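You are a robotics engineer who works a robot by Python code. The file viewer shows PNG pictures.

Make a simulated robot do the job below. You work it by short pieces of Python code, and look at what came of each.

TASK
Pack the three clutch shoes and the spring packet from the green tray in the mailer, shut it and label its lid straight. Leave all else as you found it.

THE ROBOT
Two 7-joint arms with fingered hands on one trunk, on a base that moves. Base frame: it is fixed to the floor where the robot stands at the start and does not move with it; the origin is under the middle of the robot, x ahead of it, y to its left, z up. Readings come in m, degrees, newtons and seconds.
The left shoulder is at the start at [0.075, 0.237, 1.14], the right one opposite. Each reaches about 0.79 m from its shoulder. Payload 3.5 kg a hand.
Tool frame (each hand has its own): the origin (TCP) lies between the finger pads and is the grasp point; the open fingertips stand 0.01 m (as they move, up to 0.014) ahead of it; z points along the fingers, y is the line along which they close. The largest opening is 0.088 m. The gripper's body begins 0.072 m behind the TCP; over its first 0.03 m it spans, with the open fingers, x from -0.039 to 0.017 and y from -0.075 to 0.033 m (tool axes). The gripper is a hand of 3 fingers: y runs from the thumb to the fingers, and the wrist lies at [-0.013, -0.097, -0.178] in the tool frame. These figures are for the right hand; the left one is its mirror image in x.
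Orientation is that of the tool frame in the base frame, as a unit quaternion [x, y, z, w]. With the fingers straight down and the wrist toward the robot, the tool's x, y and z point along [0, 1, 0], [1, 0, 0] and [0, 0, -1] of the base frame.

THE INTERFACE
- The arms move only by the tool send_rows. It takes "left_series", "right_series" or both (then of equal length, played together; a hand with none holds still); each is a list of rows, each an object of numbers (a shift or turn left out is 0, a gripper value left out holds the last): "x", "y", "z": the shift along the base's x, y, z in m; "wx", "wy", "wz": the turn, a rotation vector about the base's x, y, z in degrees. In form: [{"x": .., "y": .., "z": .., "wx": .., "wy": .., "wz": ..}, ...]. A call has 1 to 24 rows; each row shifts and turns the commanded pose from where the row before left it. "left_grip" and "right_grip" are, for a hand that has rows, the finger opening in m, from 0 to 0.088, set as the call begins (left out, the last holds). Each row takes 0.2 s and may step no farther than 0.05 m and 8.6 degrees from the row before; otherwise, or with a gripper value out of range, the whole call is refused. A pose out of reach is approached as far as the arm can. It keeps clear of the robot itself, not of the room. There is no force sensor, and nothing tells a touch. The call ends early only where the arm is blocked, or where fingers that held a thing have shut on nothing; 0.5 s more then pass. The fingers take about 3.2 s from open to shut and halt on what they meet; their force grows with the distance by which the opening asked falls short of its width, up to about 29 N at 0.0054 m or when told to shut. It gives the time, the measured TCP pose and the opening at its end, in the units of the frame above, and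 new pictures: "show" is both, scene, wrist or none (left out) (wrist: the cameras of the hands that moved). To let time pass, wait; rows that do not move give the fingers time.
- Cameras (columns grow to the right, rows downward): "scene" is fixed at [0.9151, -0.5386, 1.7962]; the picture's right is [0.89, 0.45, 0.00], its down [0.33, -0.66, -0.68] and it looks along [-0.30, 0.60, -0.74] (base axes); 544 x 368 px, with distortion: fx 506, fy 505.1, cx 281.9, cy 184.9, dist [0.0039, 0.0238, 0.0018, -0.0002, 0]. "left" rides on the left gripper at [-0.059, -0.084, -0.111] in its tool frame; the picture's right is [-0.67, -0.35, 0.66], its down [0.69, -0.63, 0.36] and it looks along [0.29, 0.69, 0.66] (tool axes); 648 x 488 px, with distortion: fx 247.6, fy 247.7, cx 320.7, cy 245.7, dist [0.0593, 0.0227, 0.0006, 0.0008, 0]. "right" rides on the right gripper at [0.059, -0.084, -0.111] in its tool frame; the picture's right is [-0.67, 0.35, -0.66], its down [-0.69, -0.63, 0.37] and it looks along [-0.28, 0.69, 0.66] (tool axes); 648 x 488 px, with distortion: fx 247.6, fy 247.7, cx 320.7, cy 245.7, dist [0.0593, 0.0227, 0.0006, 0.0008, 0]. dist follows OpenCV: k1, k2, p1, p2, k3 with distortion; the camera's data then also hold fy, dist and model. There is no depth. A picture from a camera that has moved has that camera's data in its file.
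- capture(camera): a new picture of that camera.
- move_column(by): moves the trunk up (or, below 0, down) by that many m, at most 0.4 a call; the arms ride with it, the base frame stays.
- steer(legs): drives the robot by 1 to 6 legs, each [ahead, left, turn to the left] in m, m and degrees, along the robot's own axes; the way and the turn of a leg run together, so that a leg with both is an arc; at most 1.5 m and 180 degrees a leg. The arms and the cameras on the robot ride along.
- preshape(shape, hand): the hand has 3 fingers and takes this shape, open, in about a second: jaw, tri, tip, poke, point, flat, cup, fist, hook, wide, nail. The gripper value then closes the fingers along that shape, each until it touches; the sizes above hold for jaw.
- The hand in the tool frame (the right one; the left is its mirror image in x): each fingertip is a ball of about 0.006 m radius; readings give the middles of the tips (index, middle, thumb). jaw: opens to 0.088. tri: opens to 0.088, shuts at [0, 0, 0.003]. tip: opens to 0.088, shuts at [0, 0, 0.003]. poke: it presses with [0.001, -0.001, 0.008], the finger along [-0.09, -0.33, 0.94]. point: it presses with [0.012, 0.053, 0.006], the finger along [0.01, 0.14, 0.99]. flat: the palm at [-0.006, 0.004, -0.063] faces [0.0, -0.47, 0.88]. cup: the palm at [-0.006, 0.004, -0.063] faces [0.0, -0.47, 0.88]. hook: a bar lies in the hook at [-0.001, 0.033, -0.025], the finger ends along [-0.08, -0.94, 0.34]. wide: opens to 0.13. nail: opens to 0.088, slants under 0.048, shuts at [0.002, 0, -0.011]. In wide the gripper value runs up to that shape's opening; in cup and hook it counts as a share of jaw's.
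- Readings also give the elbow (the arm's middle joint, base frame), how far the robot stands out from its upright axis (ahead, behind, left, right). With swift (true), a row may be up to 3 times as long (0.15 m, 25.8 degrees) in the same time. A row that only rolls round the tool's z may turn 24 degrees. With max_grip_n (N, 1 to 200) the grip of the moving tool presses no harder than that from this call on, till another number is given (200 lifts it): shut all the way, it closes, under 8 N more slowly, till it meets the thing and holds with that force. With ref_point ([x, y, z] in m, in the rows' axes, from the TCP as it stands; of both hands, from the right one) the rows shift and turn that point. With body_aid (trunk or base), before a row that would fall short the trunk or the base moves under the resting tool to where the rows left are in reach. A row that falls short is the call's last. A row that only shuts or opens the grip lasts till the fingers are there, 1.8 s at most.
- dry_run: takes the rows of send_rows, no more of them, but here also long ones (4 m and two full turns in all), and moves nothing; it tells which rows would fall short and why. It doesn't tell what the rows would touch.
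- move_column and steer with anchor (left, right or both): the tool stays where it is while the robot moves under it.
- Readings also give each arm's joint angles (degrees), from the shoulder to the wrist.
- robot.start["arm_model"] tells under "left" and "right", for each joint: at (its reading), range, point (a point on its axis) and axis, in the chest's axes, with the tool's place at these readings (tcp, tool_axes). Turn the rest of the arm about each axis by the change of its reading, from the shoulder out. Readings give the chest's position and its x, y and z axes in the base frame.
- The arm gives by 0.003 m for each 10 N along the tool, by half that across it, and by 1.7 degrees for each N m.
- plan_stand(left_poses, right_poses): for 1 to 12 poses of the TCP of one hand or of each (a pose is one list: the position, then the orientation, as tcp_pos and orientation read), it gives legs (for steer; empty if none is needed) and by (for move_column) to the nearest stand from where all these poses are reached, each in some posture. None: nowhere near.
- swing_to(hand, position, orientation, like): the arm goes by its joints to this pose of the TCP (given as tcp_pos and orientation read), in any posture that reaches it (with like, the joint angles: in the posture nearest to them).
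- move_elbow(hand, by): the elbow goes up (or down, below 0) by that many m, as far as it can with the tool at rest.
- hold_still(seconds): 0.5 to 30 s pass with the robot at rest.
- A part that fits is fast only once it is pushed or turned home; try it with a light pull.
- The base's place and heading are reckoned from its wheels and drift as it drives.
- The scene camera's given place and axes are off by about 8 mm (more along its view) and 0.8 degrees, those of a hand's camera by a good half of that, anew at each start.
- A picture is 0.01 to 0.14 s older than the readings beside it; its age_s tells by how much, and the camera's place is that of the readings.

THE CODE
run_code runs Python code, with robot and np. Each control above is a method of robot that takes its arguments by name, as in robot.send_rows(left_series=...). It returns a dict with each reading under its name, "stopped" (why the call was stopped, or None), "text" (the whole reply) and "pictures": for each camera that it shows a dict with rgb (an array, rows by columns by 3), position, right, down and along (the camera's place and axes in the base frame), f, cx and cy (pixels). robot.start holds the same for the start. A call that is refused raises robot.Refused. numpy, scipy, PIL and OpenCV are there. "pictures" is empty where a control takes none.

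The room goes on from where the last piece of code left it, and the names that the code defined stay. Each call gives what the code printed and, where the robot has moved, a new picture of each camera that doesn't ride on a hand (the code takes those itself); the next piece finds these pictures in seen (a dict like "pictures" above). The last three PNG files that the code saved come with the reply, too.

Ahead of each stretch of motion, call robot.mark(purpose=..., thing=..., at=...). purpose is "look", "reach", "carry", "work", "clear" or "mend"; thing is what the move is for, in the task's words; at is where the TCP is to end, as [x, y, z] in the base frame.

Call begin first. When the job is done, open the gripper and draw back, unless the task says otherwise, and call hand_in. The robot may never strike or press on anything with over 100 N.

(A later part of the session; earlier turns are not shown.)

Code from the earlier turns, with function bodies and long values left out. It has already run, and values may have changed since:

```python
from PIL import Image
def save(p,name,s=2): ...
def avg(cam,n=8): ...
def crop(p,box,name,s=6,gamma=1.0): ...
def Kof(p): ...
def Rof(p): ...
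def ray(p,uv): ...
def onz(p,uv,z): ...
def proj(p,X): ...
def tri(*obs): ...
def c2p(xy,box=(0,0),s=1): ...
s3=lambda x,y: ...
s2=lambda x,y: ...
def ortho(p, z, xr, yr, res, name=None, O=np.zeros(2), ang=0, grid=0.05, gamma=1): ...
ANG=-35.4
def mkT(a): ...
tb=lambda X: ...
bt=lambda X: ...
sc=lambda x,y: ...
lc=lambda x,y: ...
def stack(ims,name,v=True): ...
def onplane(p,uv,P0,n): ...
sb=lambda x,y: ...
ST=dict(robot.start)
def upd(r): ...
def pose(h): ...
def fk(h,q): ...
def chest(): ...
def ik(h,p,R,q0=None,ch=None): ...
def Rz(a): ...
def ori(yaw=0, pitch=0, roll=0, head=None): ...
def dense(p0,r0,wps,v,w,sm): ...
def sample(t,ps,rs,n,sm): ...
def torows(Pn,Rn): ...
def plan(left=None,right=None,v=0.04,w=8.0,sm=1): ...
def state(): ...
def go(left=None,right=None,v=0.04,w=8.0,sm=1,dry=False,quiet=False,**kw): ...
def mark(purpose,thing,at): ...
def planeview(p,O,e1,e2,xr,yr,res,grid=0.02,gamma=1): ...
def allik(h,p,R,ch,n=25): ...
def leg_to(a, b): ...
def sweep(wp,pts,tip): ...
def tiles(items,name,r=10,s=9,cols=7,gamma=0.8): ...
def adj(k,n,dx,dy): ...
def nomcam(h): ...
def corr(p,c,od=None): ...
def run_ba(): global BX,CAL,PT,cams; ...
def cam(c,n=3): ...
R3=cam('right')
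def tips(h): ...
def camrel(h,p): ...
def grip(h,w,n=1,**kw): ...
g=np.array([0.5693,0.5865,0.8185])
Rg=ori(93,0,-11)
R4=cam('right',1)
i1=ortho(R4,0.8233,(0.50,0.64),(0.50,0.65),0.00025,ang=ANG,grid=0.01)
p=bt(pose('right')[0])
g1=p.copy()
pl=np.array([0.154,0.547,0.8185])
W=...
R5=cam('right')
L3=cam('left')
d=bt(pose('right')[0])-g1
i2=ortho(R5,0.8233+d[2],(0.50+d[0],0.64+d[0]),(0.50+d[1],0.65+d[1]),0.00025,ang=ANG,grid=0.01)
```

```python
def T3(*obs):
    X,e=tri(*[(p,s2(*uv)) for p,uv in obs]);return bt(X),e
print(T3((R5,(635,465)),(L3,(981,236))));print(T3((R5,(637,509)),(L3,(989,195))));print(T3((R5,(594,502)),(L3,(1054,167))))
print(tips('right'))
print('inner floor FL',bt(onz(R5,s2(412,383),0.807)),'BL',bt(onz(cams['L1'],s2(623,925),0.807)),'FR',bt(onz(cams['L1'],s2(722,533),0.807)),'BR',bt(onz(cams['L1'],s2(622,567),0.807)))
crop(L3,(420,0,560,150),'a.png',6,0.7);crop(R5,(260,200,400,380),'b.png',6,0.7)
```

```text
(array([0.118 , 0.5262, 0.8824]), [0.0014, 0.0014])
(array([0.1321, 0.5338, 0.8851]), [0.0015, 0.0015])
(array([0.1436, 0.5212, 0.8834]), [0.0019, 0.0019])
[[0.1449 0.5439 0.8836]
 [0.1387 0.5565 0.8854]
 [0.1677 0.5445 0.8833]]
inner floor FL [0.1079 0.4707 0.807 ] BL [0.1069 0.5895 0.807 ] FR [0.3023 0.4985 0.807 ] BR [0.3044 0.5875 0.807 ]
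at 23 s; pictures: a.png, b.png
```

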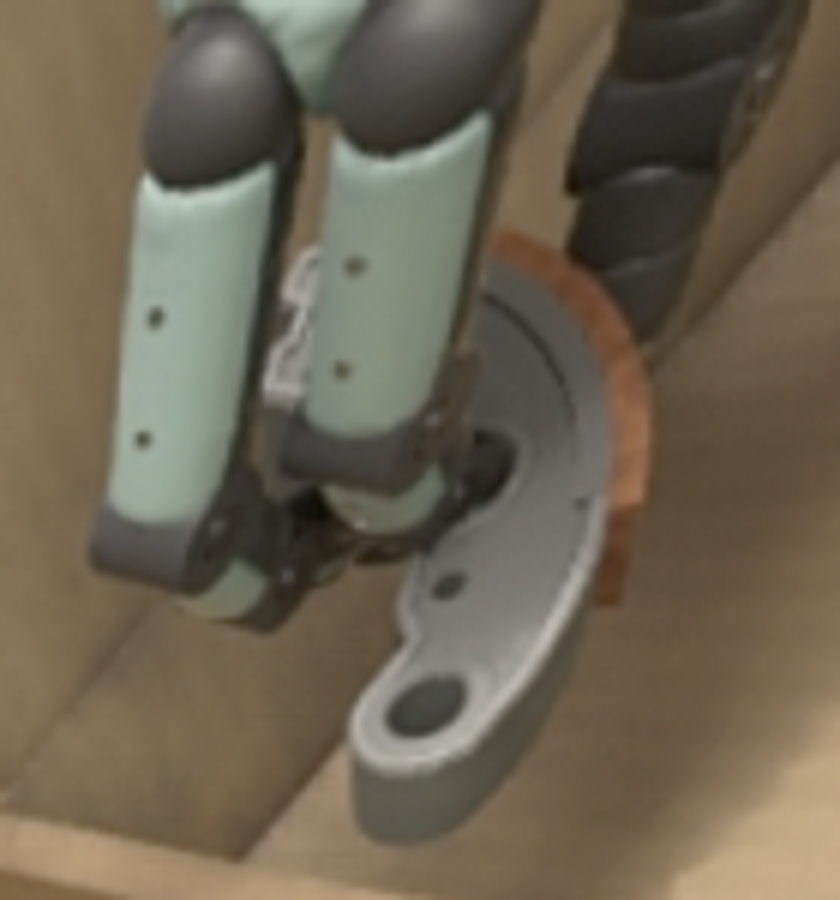

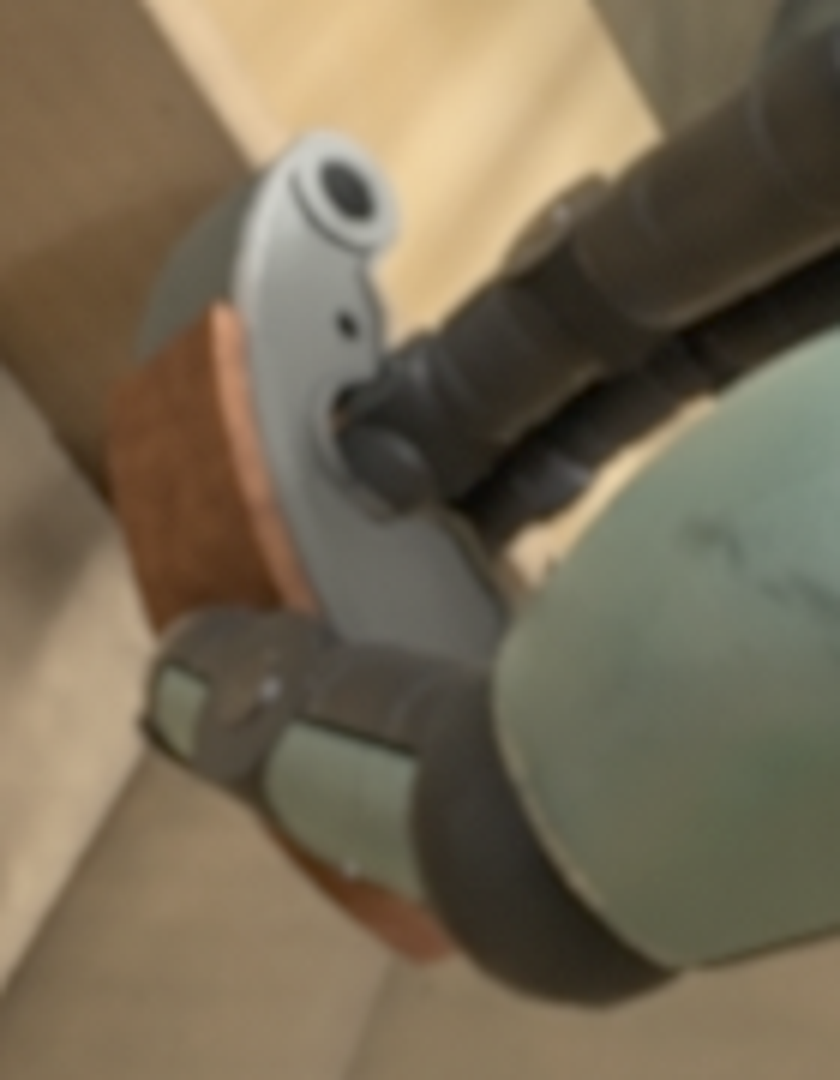

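```python
pl=np.array([0.162,0.537,0.8255]);R_=ori(105,0,-13)
mark('carry','clutch shoe',tb(pl))
go(right=[(tb(pl+[0,0,0.015]),R_,0.02),(tb(pl),R_,0.008)],quiet=True)
print(ST['right_opening'],ST['right_fingertips']);Ra=cam('right',1)
mark('clear','clutch shoe',tb(pl+[0,0,0.07]))
grip('right',0.036);state();print(tips('right'))
R6=cam('right',1);save(Ra,'a.png');save(R6,'b.png')
```

```text
0.0152 [[0.0033, 0.0094, 0.002], [-0.0094, 0.0171, 0.0027], [0.0004, -0.0125, 0.0017]]
right opening 0.0385 [[0.0051, 0.0276, 0.0033], [-0.0086, 0.0238, 0.0034], [0.0, -0.025, 0.0021]] t 25.6
left tcp(t) [-0.0465  0.4868  0.9588] y [0.184 0.983 0.003] z [-0.003  0.003 -1.   ] open 0.0877 q [31.7, 43.3, -3.7, 137.6, 94.8, -136.6, 86.0] elb [-0.245  0.262  0.94 ]
right tcp(t) [0.1613 0.5366 0.8258] y [-0.967 -0.254 -0.003] z [-0.054  0.218 -0.974] open 0.0385 q [62.8, 31.7, -56.8, 91.1, 98.1, -69.6, -30.8] elb [0.506 0.379 0.998]
[[0.1357 0.5255 0.8213]
 [0.1359 0.5394 0.8243]
 [0.1853 0.5434 0.8238]]
at 26 s; pictures: scene, a.png, b.png
```

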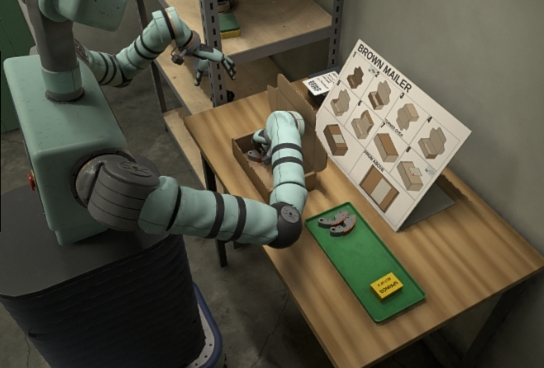

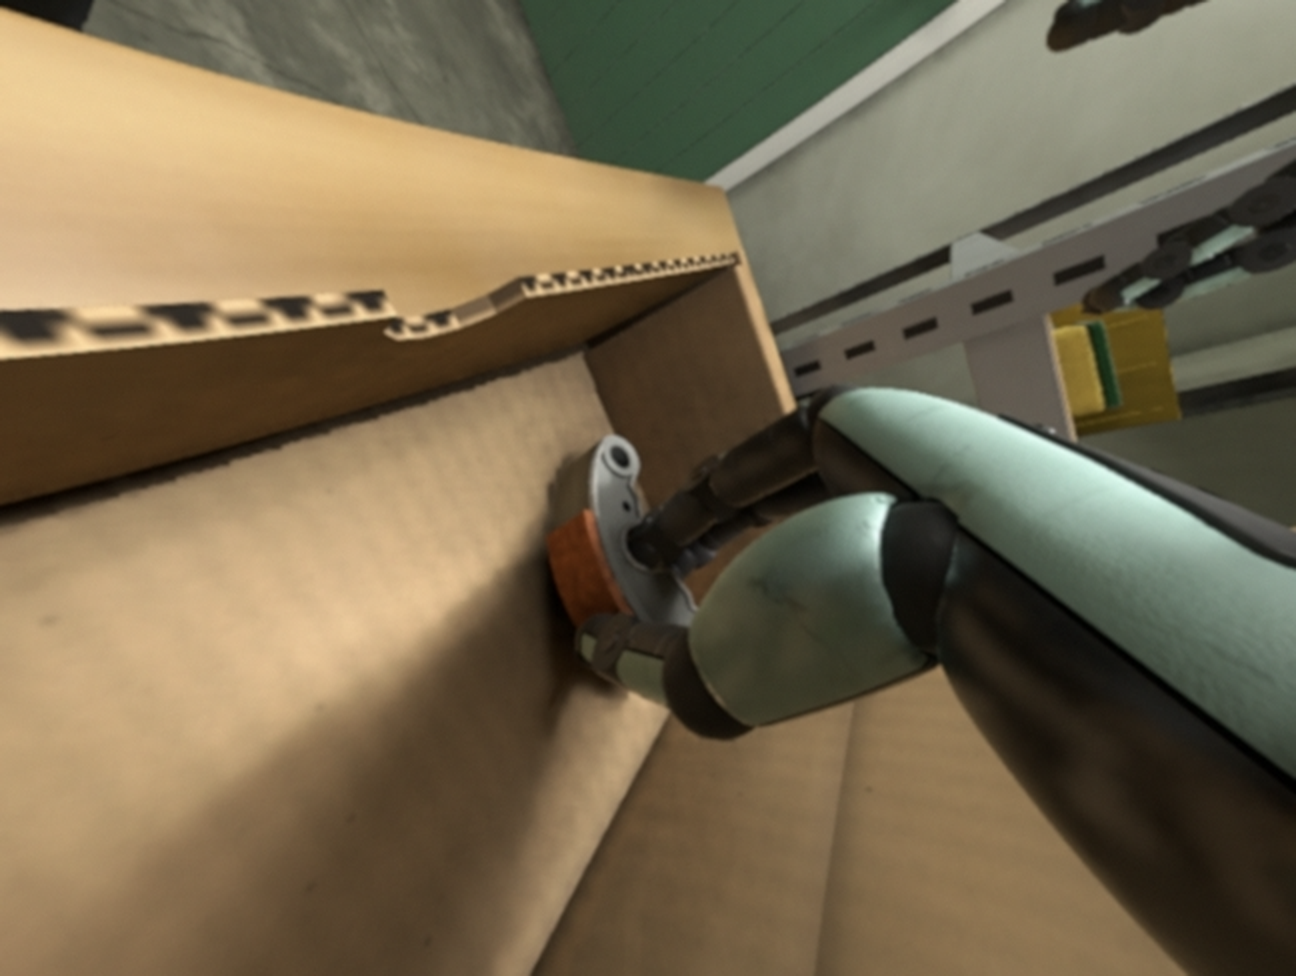

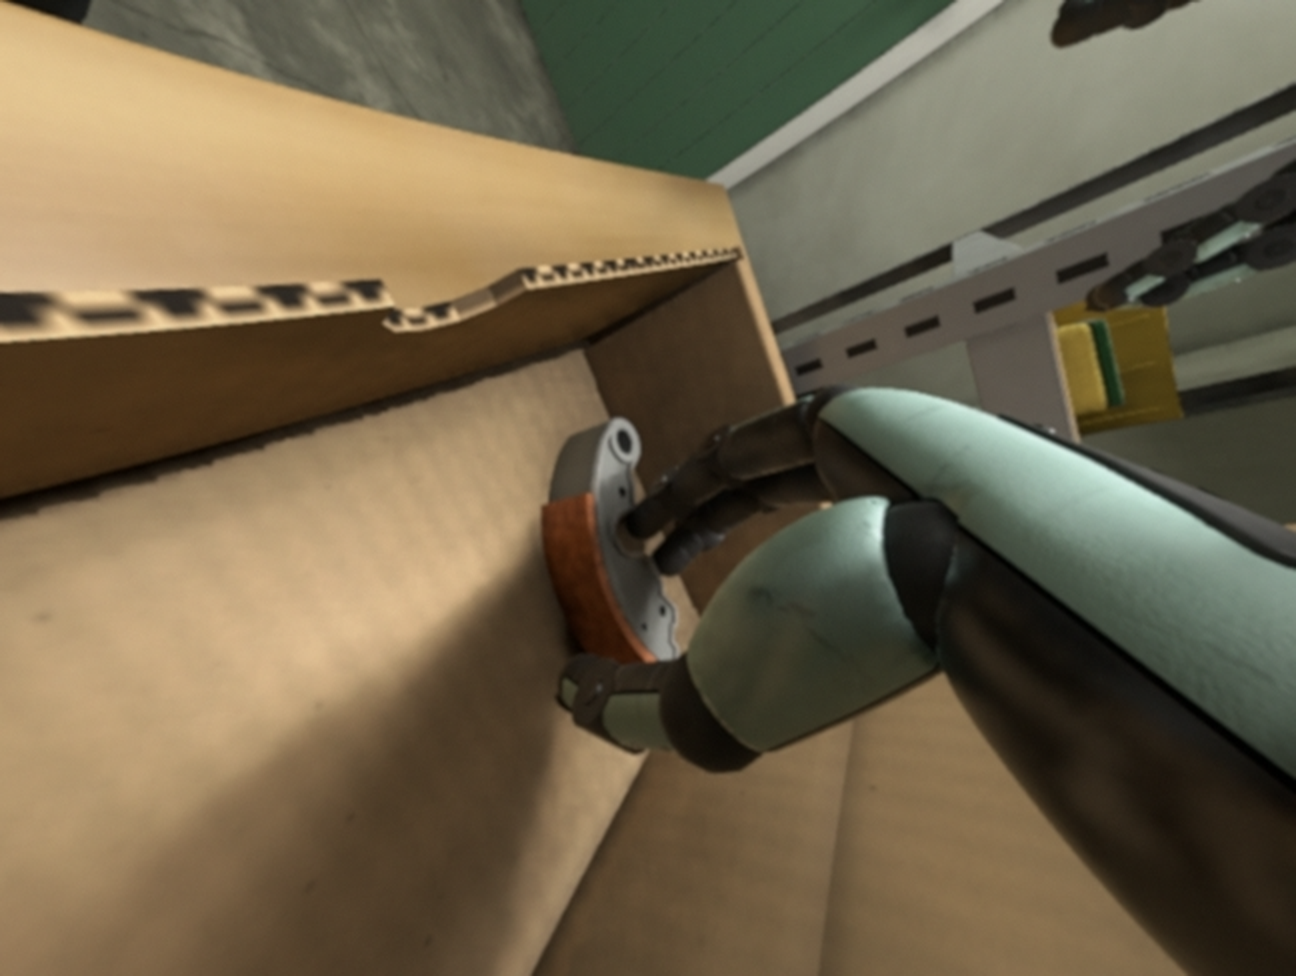

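```python
ortho(R6,0.824,(0.09,0.25),(0.46,0.60),0.0002,'a.png',ang=ANG,grid=0.01)
print('inner floor FL',bt(onz(R6,s2(584,349),0.807)),bt(onz(R6,s2(0,518),0.807)),bt(onz(R6,s2(533,975),0.807)),bt(onz(R6,s2(645,752),0.807)))
print('lining bottom',bt(onz(R6,s2(543,507),0.807)),'top',bt(onz(R6,s2(588,494),0.8235)))
print('front top edge',bt(onz(R6,s2(0,317),0.8625)),bt(onz(R6,s2(735,254),0.8625)),bt(onz(R5,s2(60,518),0.8625)),bt(onz(R5,s2(515,296),0.8625)))
```

```text
inner floor FL [0.1092 0.4703 0.807 ] [0.2389 0.4684 0.807 ] [0.2199 0.5904 0.807 ] [0.1665 0.589  0.807 ]
lining bottom [0.1588 0.5074 0.807 ] top [0.1575 0.5076 0.8235]
front top edge [0.2412 0.464  0.8625] [0.0978 0.4655 0.8625] [0.2118 0.4656 0.8625] [0.0963 0.4667 0.8625]
at 26 s; pictures: a.png
```

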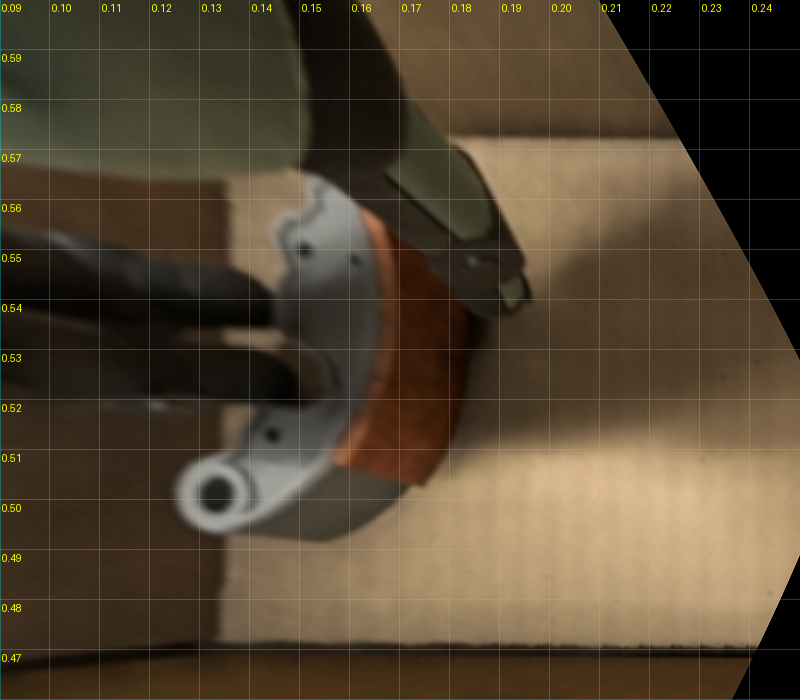

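```python
p=bt(pose('right')[0])
mark('reach','clutch shoe',tb([0.48,0.583,0.826]))
Rg=ori(92,0,-6)
go(right=[(tb(p+[0.002,-0.003,0.07]),None,0.025),(tb([0.22,0.535,0.905]),None),(tb([0.39,0.545,0.90]),Rg),(tb([0.48,0.582,0.86]),Rg,0.03)],sm=2,quiet=True)
upd(robot.preshape(shape='tip',hand='right'));state();print(ST['right_fingertips'])
R7=cam('right');save(R7,'a.png')
ortho(R7,0.8233,(0.39,0.56),(0.51,0.65),0.00015,'b.png',ang=ANG,grid=0.01)
```

```text
left tcp(t) [-0.0464  0.487   0.958 ] y [0.184 0.983 0.003] z [-0.003  0.003 -1.   ] open 0.0877 q [31.7, 43.3, -3.7, 137.6, 94.7, -136.6, 86.0] elb [-0.245  0.262  0.94 ]
right tcp(t) [0.4806 0.5826 0.8594] y [-0.999 -0.044  0.006] z [-0.011  0.11  -0.994] open 0.0837 q [51.6, 63.9, -40.7, 79.8, 134.4, -86.4, -54.7] elb [0.655 0.299 1.054]
[[-0.0004, 0.0498, 0.0021], [-0.0075, -0.0029, -0.0366], [-0.0002, -0.0498, 0.0014]]
at 30 s; pictures: scene, a.png, b.png
```

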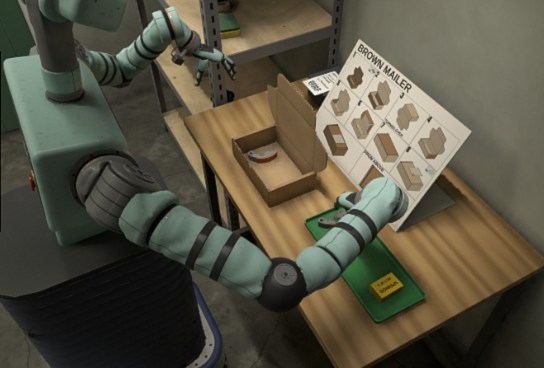

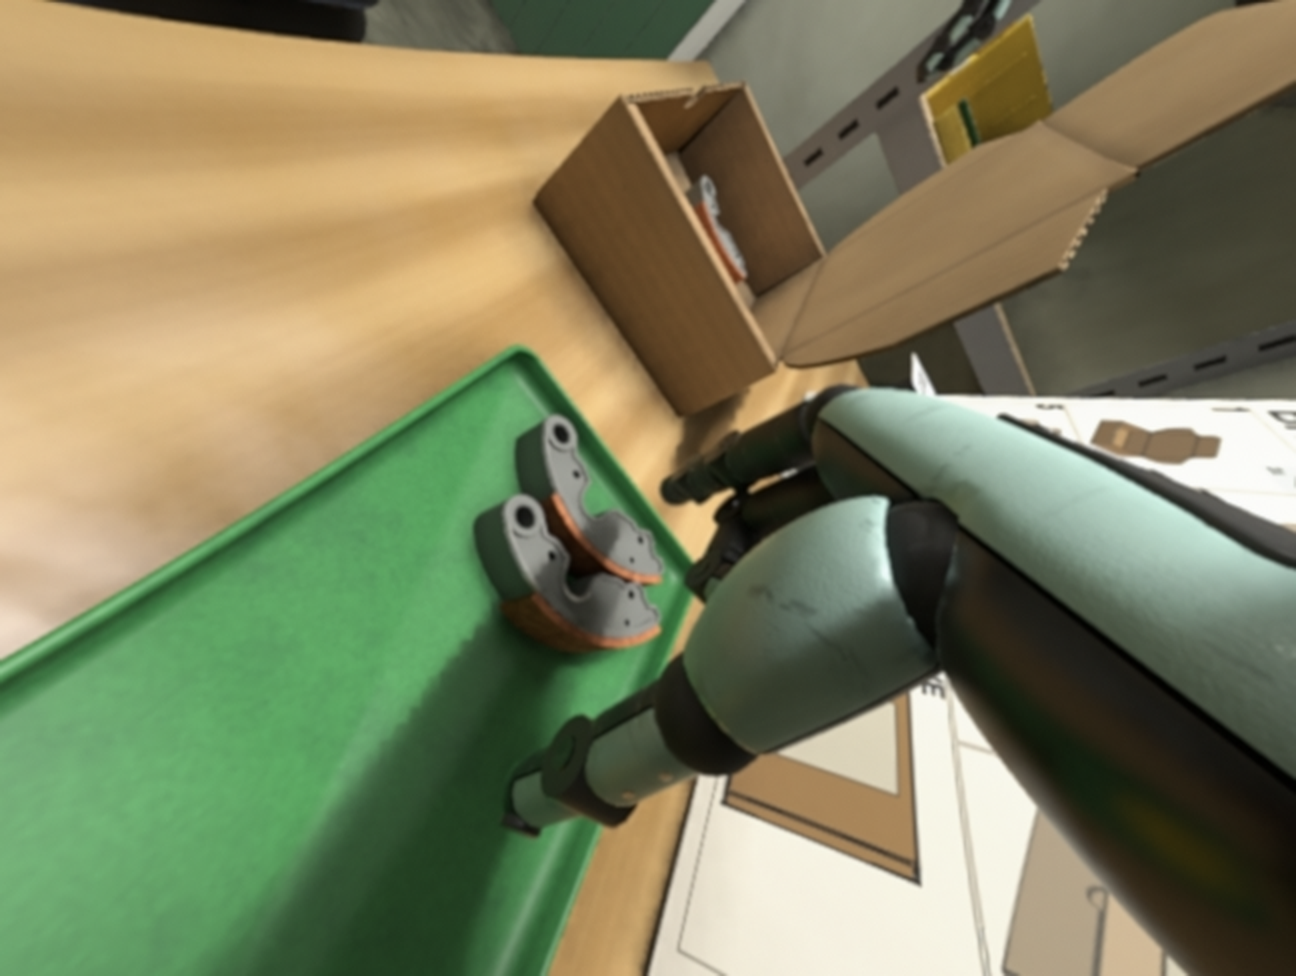

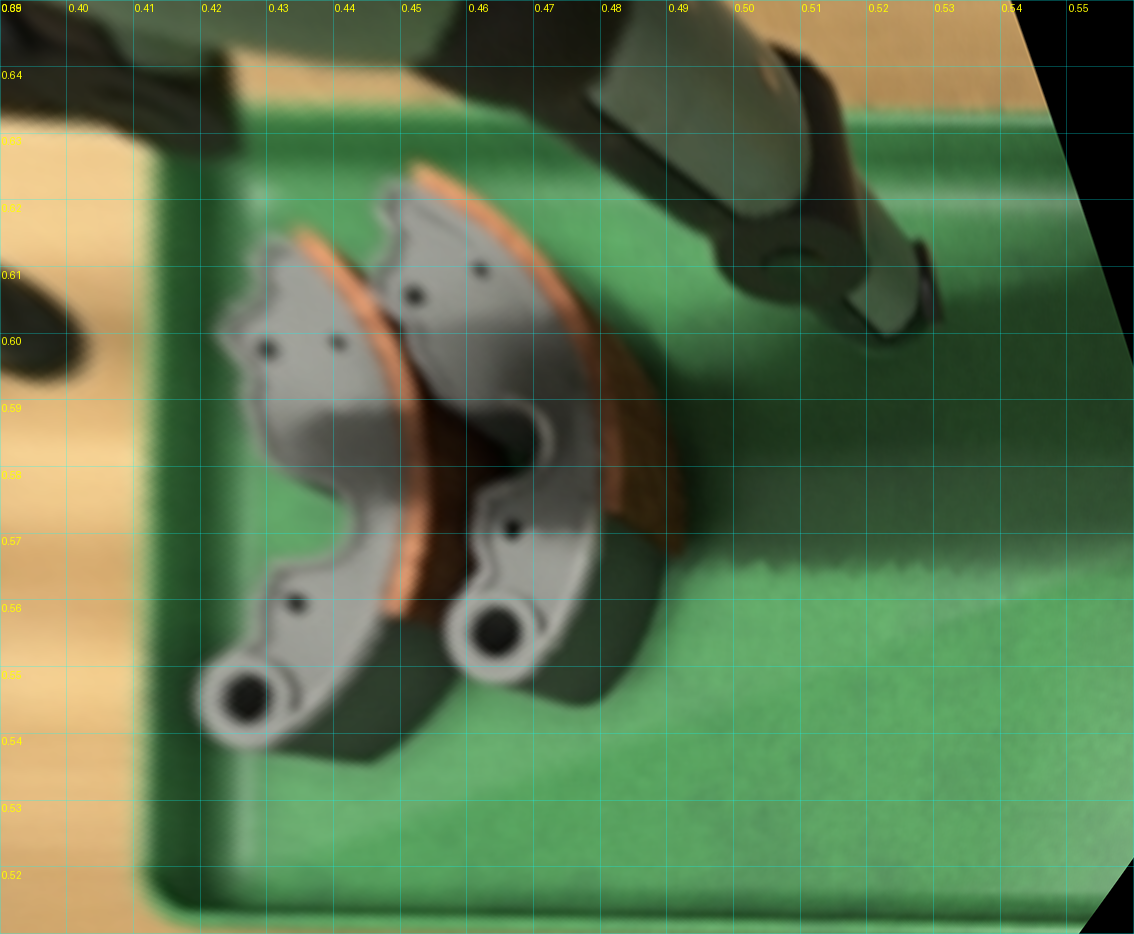

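```python
Rg=ori(95,6,0)
def at(tipT,R,off): return tb(tipT)-R.apply(off)
off=np.array([0,0.033,0.003])
go(right=[(at([0.4612,0.583,0.834],Rg,off),Rg)],v=0.006,right_grip=0.05,quiet=True)
print(ST['right_opening'],ST['right_fingertips'],tips('right'))
off=np.array(ST['right_fingertips'][0])
go(right=[(at([0.4612,0.583,0.8215],Rg,off),Rg)],v=0.005,quiet=True)
print(ST['right_opening'],ST['right_fingertips'],tips('right'))
R8=cam('right');crop(R8,(200,170,420,390),'a.png',5,0.7)
```

```text
0.0497 [[0.0005, 0.0307, 0.0025], [-0.0071, -0.0026, -0.0404], [0.0002, -0.0311, 0.0035]] [[0.4645 0.5823 0.8365]
 [0.5013 0.5929 0.8757]
 [0.5256 0.5877 0.8291]]
0.05 [[0.0005, 0.0307, 0.0025], [-0.0071, -0.0026, -0.0404], [0.0002, -0.0311, 0.0035]] [[0.4606 0.5829 0.8197]
 [0.4976 0.5939 0.8586]
 [0.5217 0.5884 0.8119]]
at 33 s; pictures: scene, a.png
```

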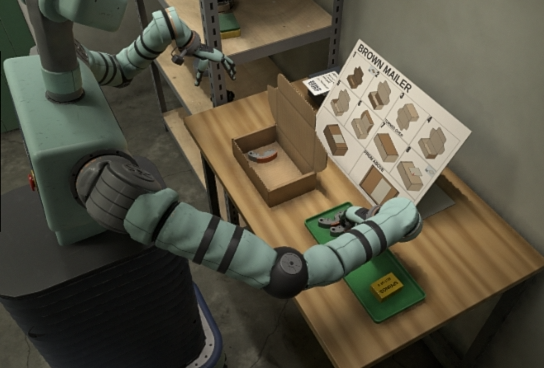

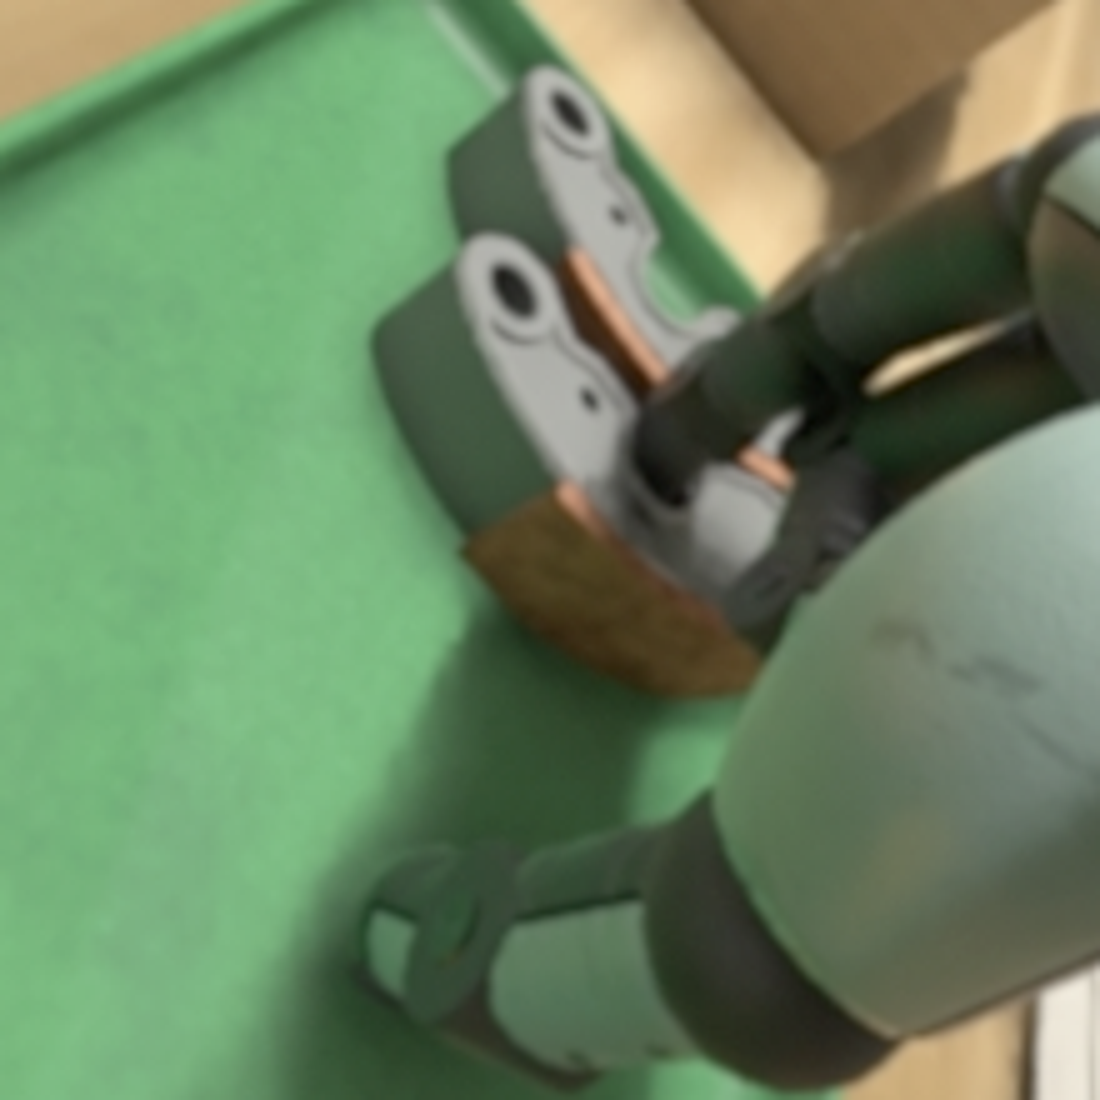

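```python
p=bt(pose('right')[0]);print(p)
Rg=ori(97,2,0)
go(right=[(tb([p[0]+0.005,p[1]+0.002,0.8185]),Rg)],v=0.002,right_grip=0.025,quiet=True)
print(ST['right_opening'],ST['right_fingertips'],tips('right'))
R8=cam('right');crop(R8,(200,170,420,390),'a.png',5,0.7)
ortho(R8,0.8233,(0.39,0.56),(0.51,0.65),0.00015,'b.png',ang=ANG,grid=0.01)
```

```text
[0.4913 0.586  0.8188]
0.0207 [[0.0, 0.0179, 0.0033], [-0.0079, -0.0041, -0.0411], [0.0003, -0.0179, 0.0021]] [[0.4793 0.5861 0.816 ]
 [0.5014 0.5968 0.8598]
 [0.5149 0.5903 0.8162]]
at 35 s; pictures: scene, a.png, b.png
```

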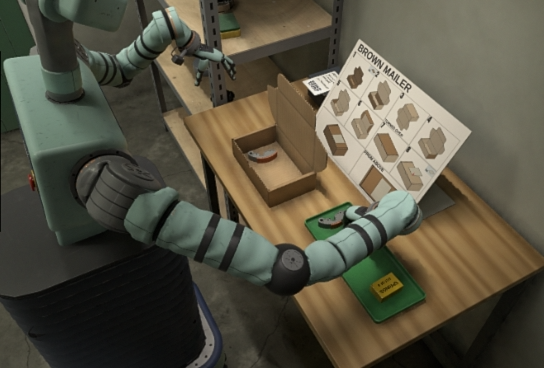

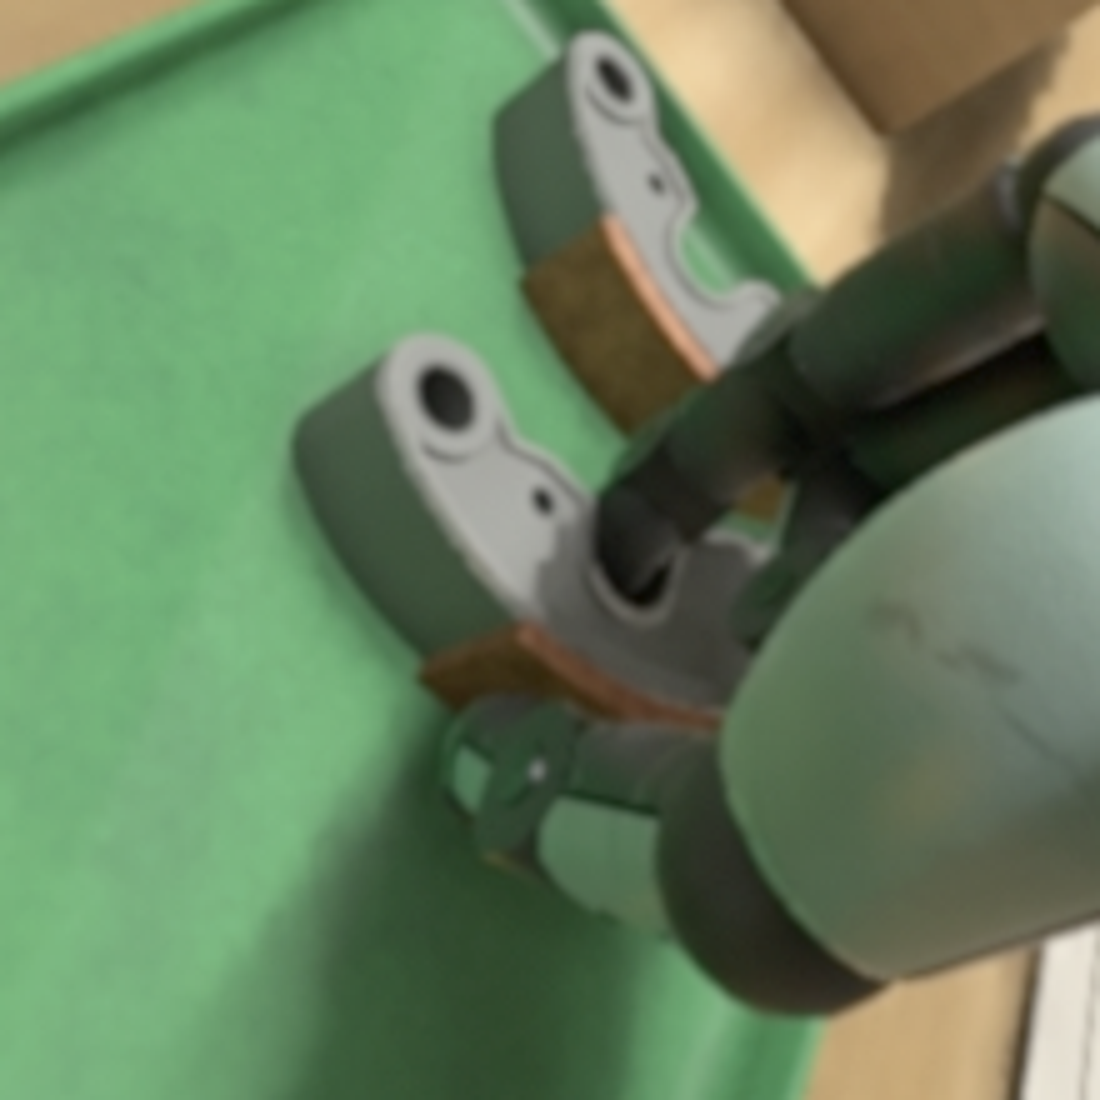

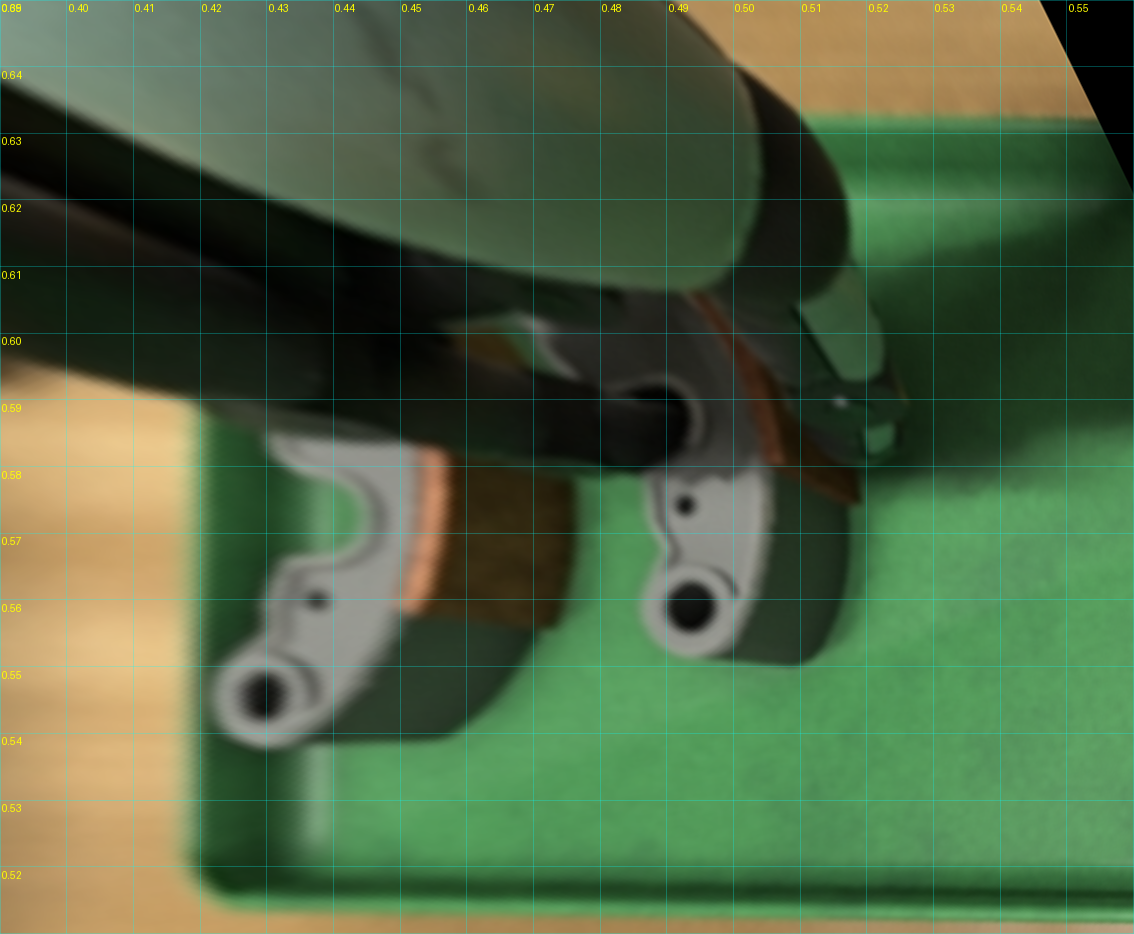

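```python
p=bt(pose('right')[0])
go(right=[(tb(p+[0,0.0005,-0.001]),ori(99,1,0))],v=0.002,right_grip=0.0,max_grip_n=20,quiet=True,sm=0)
print(ST['right_opening'],ST['right_fingertips'],tips('right'))
R9=cam('right',1);g2=bt(pose('right')[0]);Rg2=pose('right')[1]
mark('carry','clutch shoe',tb([0.197,0.528,0.819]))
go(right=[(tb(g2+[0,0,0.012]),None,0.008),(tb(g2+[-0.005,-0.003,0.04]),None,0.02)])
print(ST['right_opening'],ST['right_fingertips'])
R10=cam('right',1)
def cr(p,box,s=4,gamma=0.7):
    a=(255*(p['rgb']/255.)**gamma).astype(np.uint8);im=Image.fromarray(a).crop(box);return im.resize((int(im.width*s),int(im.height*s)),Image.BICUBIC)
stack([cr(R9,(230,190,400,390)),cr(R10,(230,190,400,390))],'a.png',False)
ortho(R9,0.8225,(0.42,0.56),(0.53,0.65),0.0002,'b.png',ang=ANG,grid=0.01);print(g2)
```

```text
0.0063 [[-0.0004, 0.0109, 0.0038], [-0.0081, -0.0034, -0.039], [0.0003, -0.0113, 0.0034]] [[0.4848 0.5881 0.8145]
 [0.4987 0.5981 0.857 ]
 [0.5069 0.5907 0.8144]]
left tcp(t) [-0.0463  0.4869  0.9579] y [0.184 0.983 0.003] z [-0.003  0.003 -1.   ] open 0.0877 q [31.7, 43.3, -3.7, 137.7, 94.8, -136.6, 86.0] elb [-0.245  0.262  0.94 ]
right tcp(t) [0.4926 0.5864 0.8589] y [-0.988 -0.152  0.021] z [-0.02  -0.007 -1.   ] open 0.0085 q [58.1, 59.0, -44.0, 66.6, 143.6, -102.3, -55.2] elb [0.631 0.327 1.058]
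0.0085 [[0.0016, 0.0088, 0.0029], [-0.0066, -0.002, -0.0471], [0.0001, -0.0103, 0.0023]]
[0.4958 0.5893 0.8181]
at 37 s; pictures: scene, a.png, b.png
```

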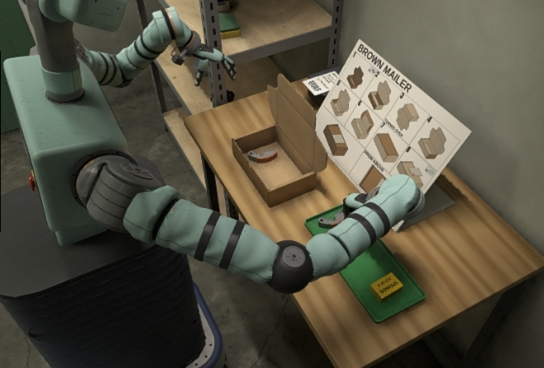

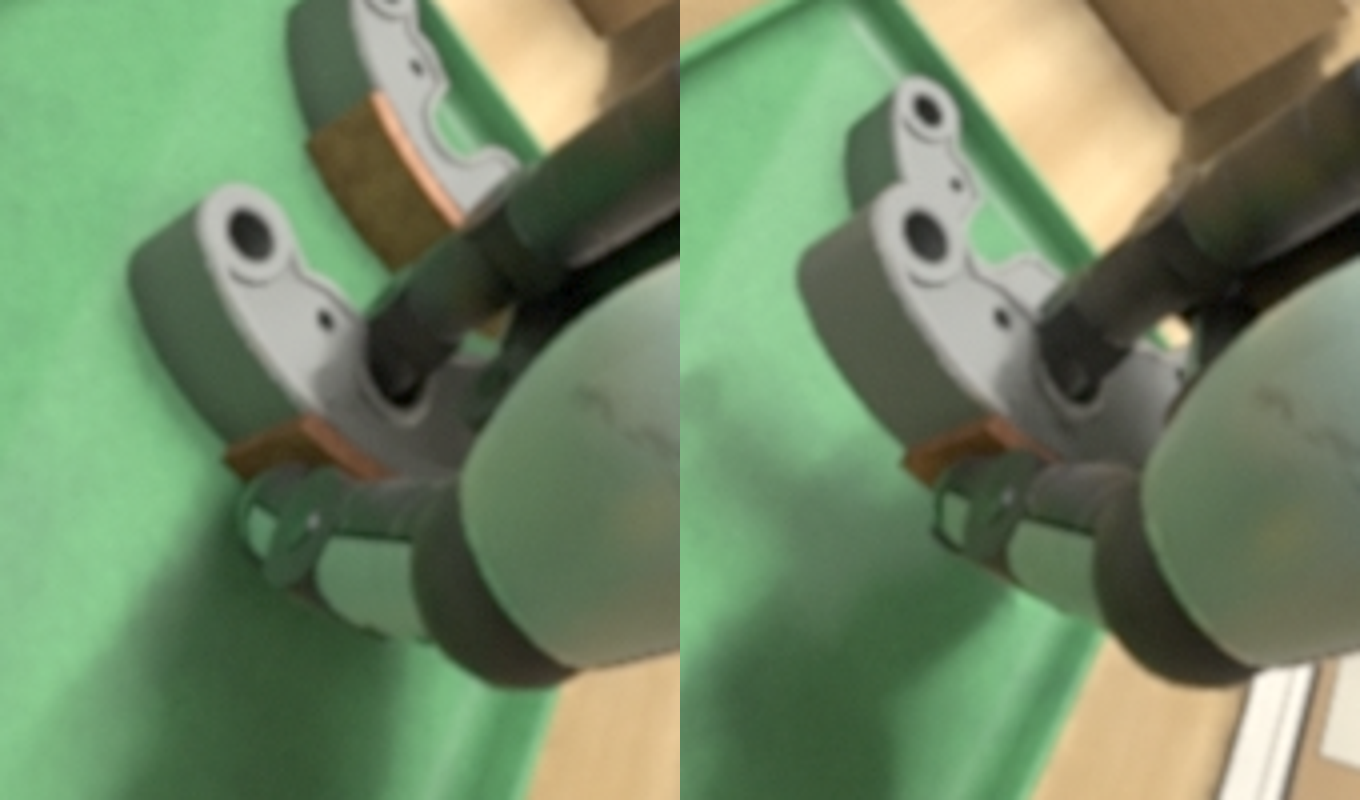

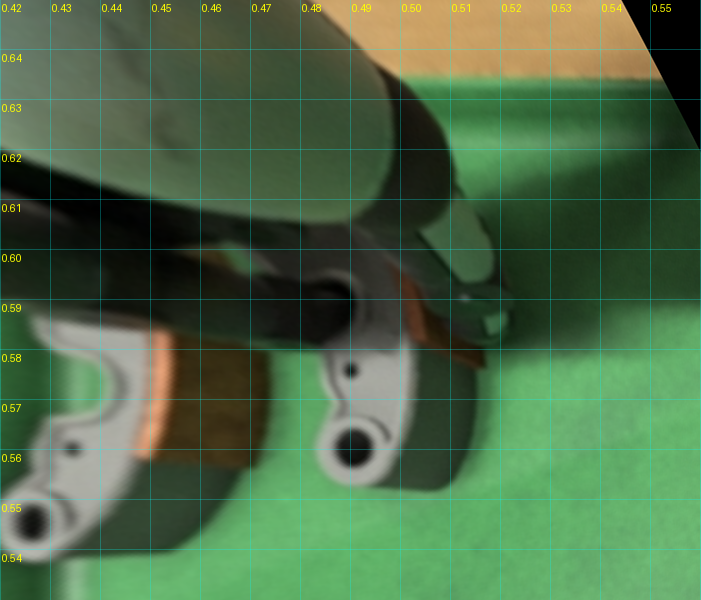

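```python
pl=np.array([0.198,0.526,0.8195]);R_=ori(65,1,0)
mark('carry','clutch shoe',tb(pl))
W=[(tb([0.45,0.55,0.898]),ori(90,1,0),0.03),(tb([0.38,0.524,0.902]),ori(78,1,0)),(tb([0.22,0.524,0.90]),R_),(tb(pl+[0.002,0,0.04]),R_,0.025),(tb(pl+[0,0,0.008]),R_,0.018),(tb(pl),R_,0.006)]
go(right=W,sm=2);print(ST['right_opening'],ST['right_fingertips'])
Ra=cam('right',1);save(Ra,'a.png');ortho(Ra,0.8235,(0.09,0.32),(0.46,0.60),0.0002,'b.png',ang=ANG,grid=0.01)
```

```text
left tcp(t) [-0.0471  0.4873  0.9582] y [0.184 0.983 0.003] z [-0.003  0.003 -1.   ] open 0.0877 q [31.7, 43.3, -3.7, 137.6, 94.8, -136.6, 86.0] elb [-0.245  0.262  0.94 ]
right tcp(t) [0.1971 0.527  0.8178] y [-0.909  0.416  0.013] z [-0.012  0.005 -1.   ] open 0.0084 q [60.3, 39.9, -60.8, 102.8, 77.7, -62.9, 21.4] elb [0.55  0.363 1.005]
0.0084 [[0.0014, 0.0088, 0.0038], [-0.0069, -0.0008, -0.0485], [0.003, -0.0103, 0.002]]
at 41 s; pictures: scene, a.png, b.png
```

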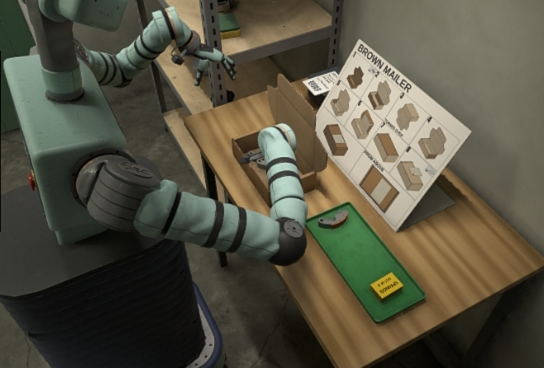

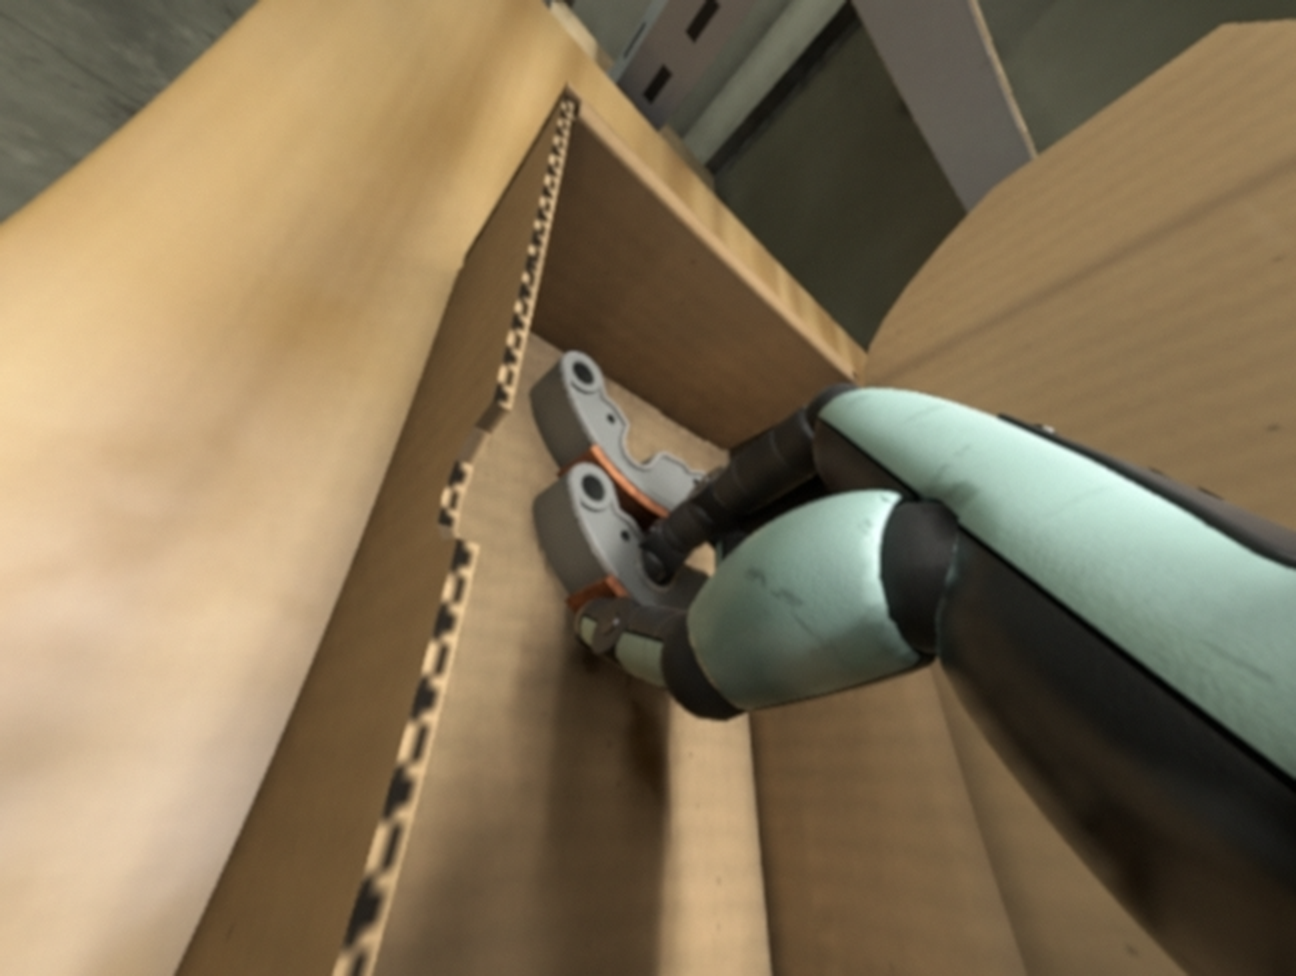

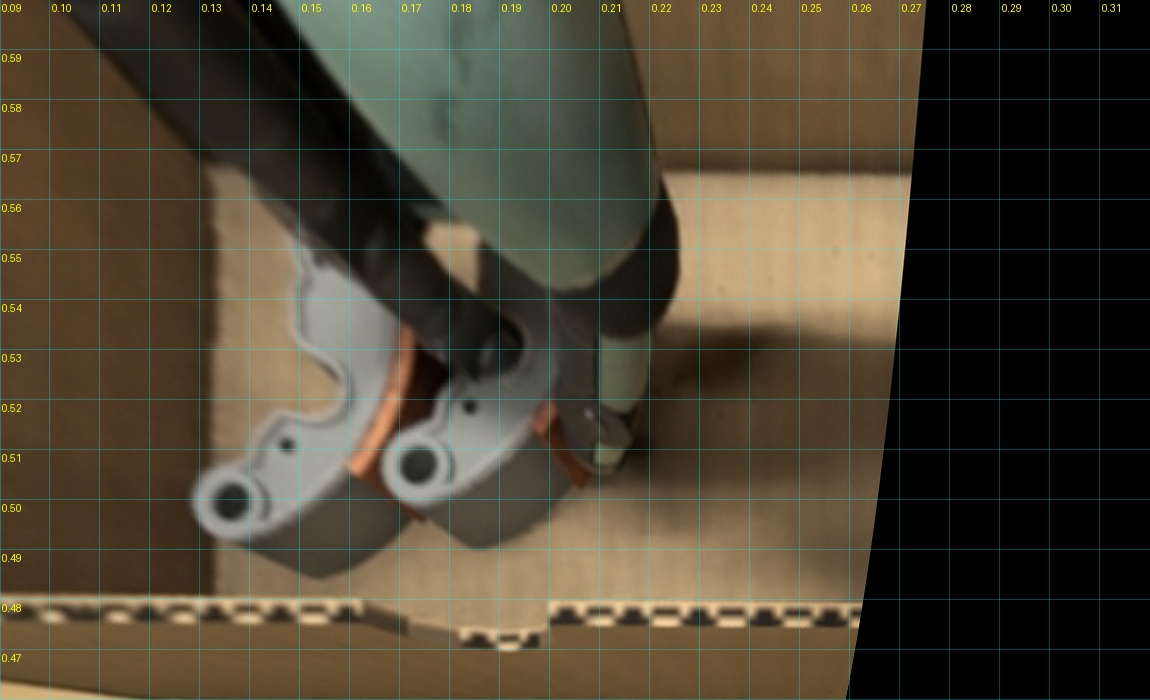

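```python
p=bt(pose('right')[0])
mark('clear','clutch shoe',tb(p+[0,0,0.03]))
grip('right',0.018)
go(right=[(tb(p+[0,0,0.012]),None,0.007),(tb(p+[0.001,0,0.035]),None,0.02)],quiet=True)
Ra=cam('right',1);save(Ra,'a.png')
```

```text
right opening 0.0165 [[-0.0009, 0.0141, 0.0033], [-0.007, -0.0012, -0.049], [0.0013, -0.014, 0.0025]] t 42.5
at 44 s; pictures: scene, a.png
```

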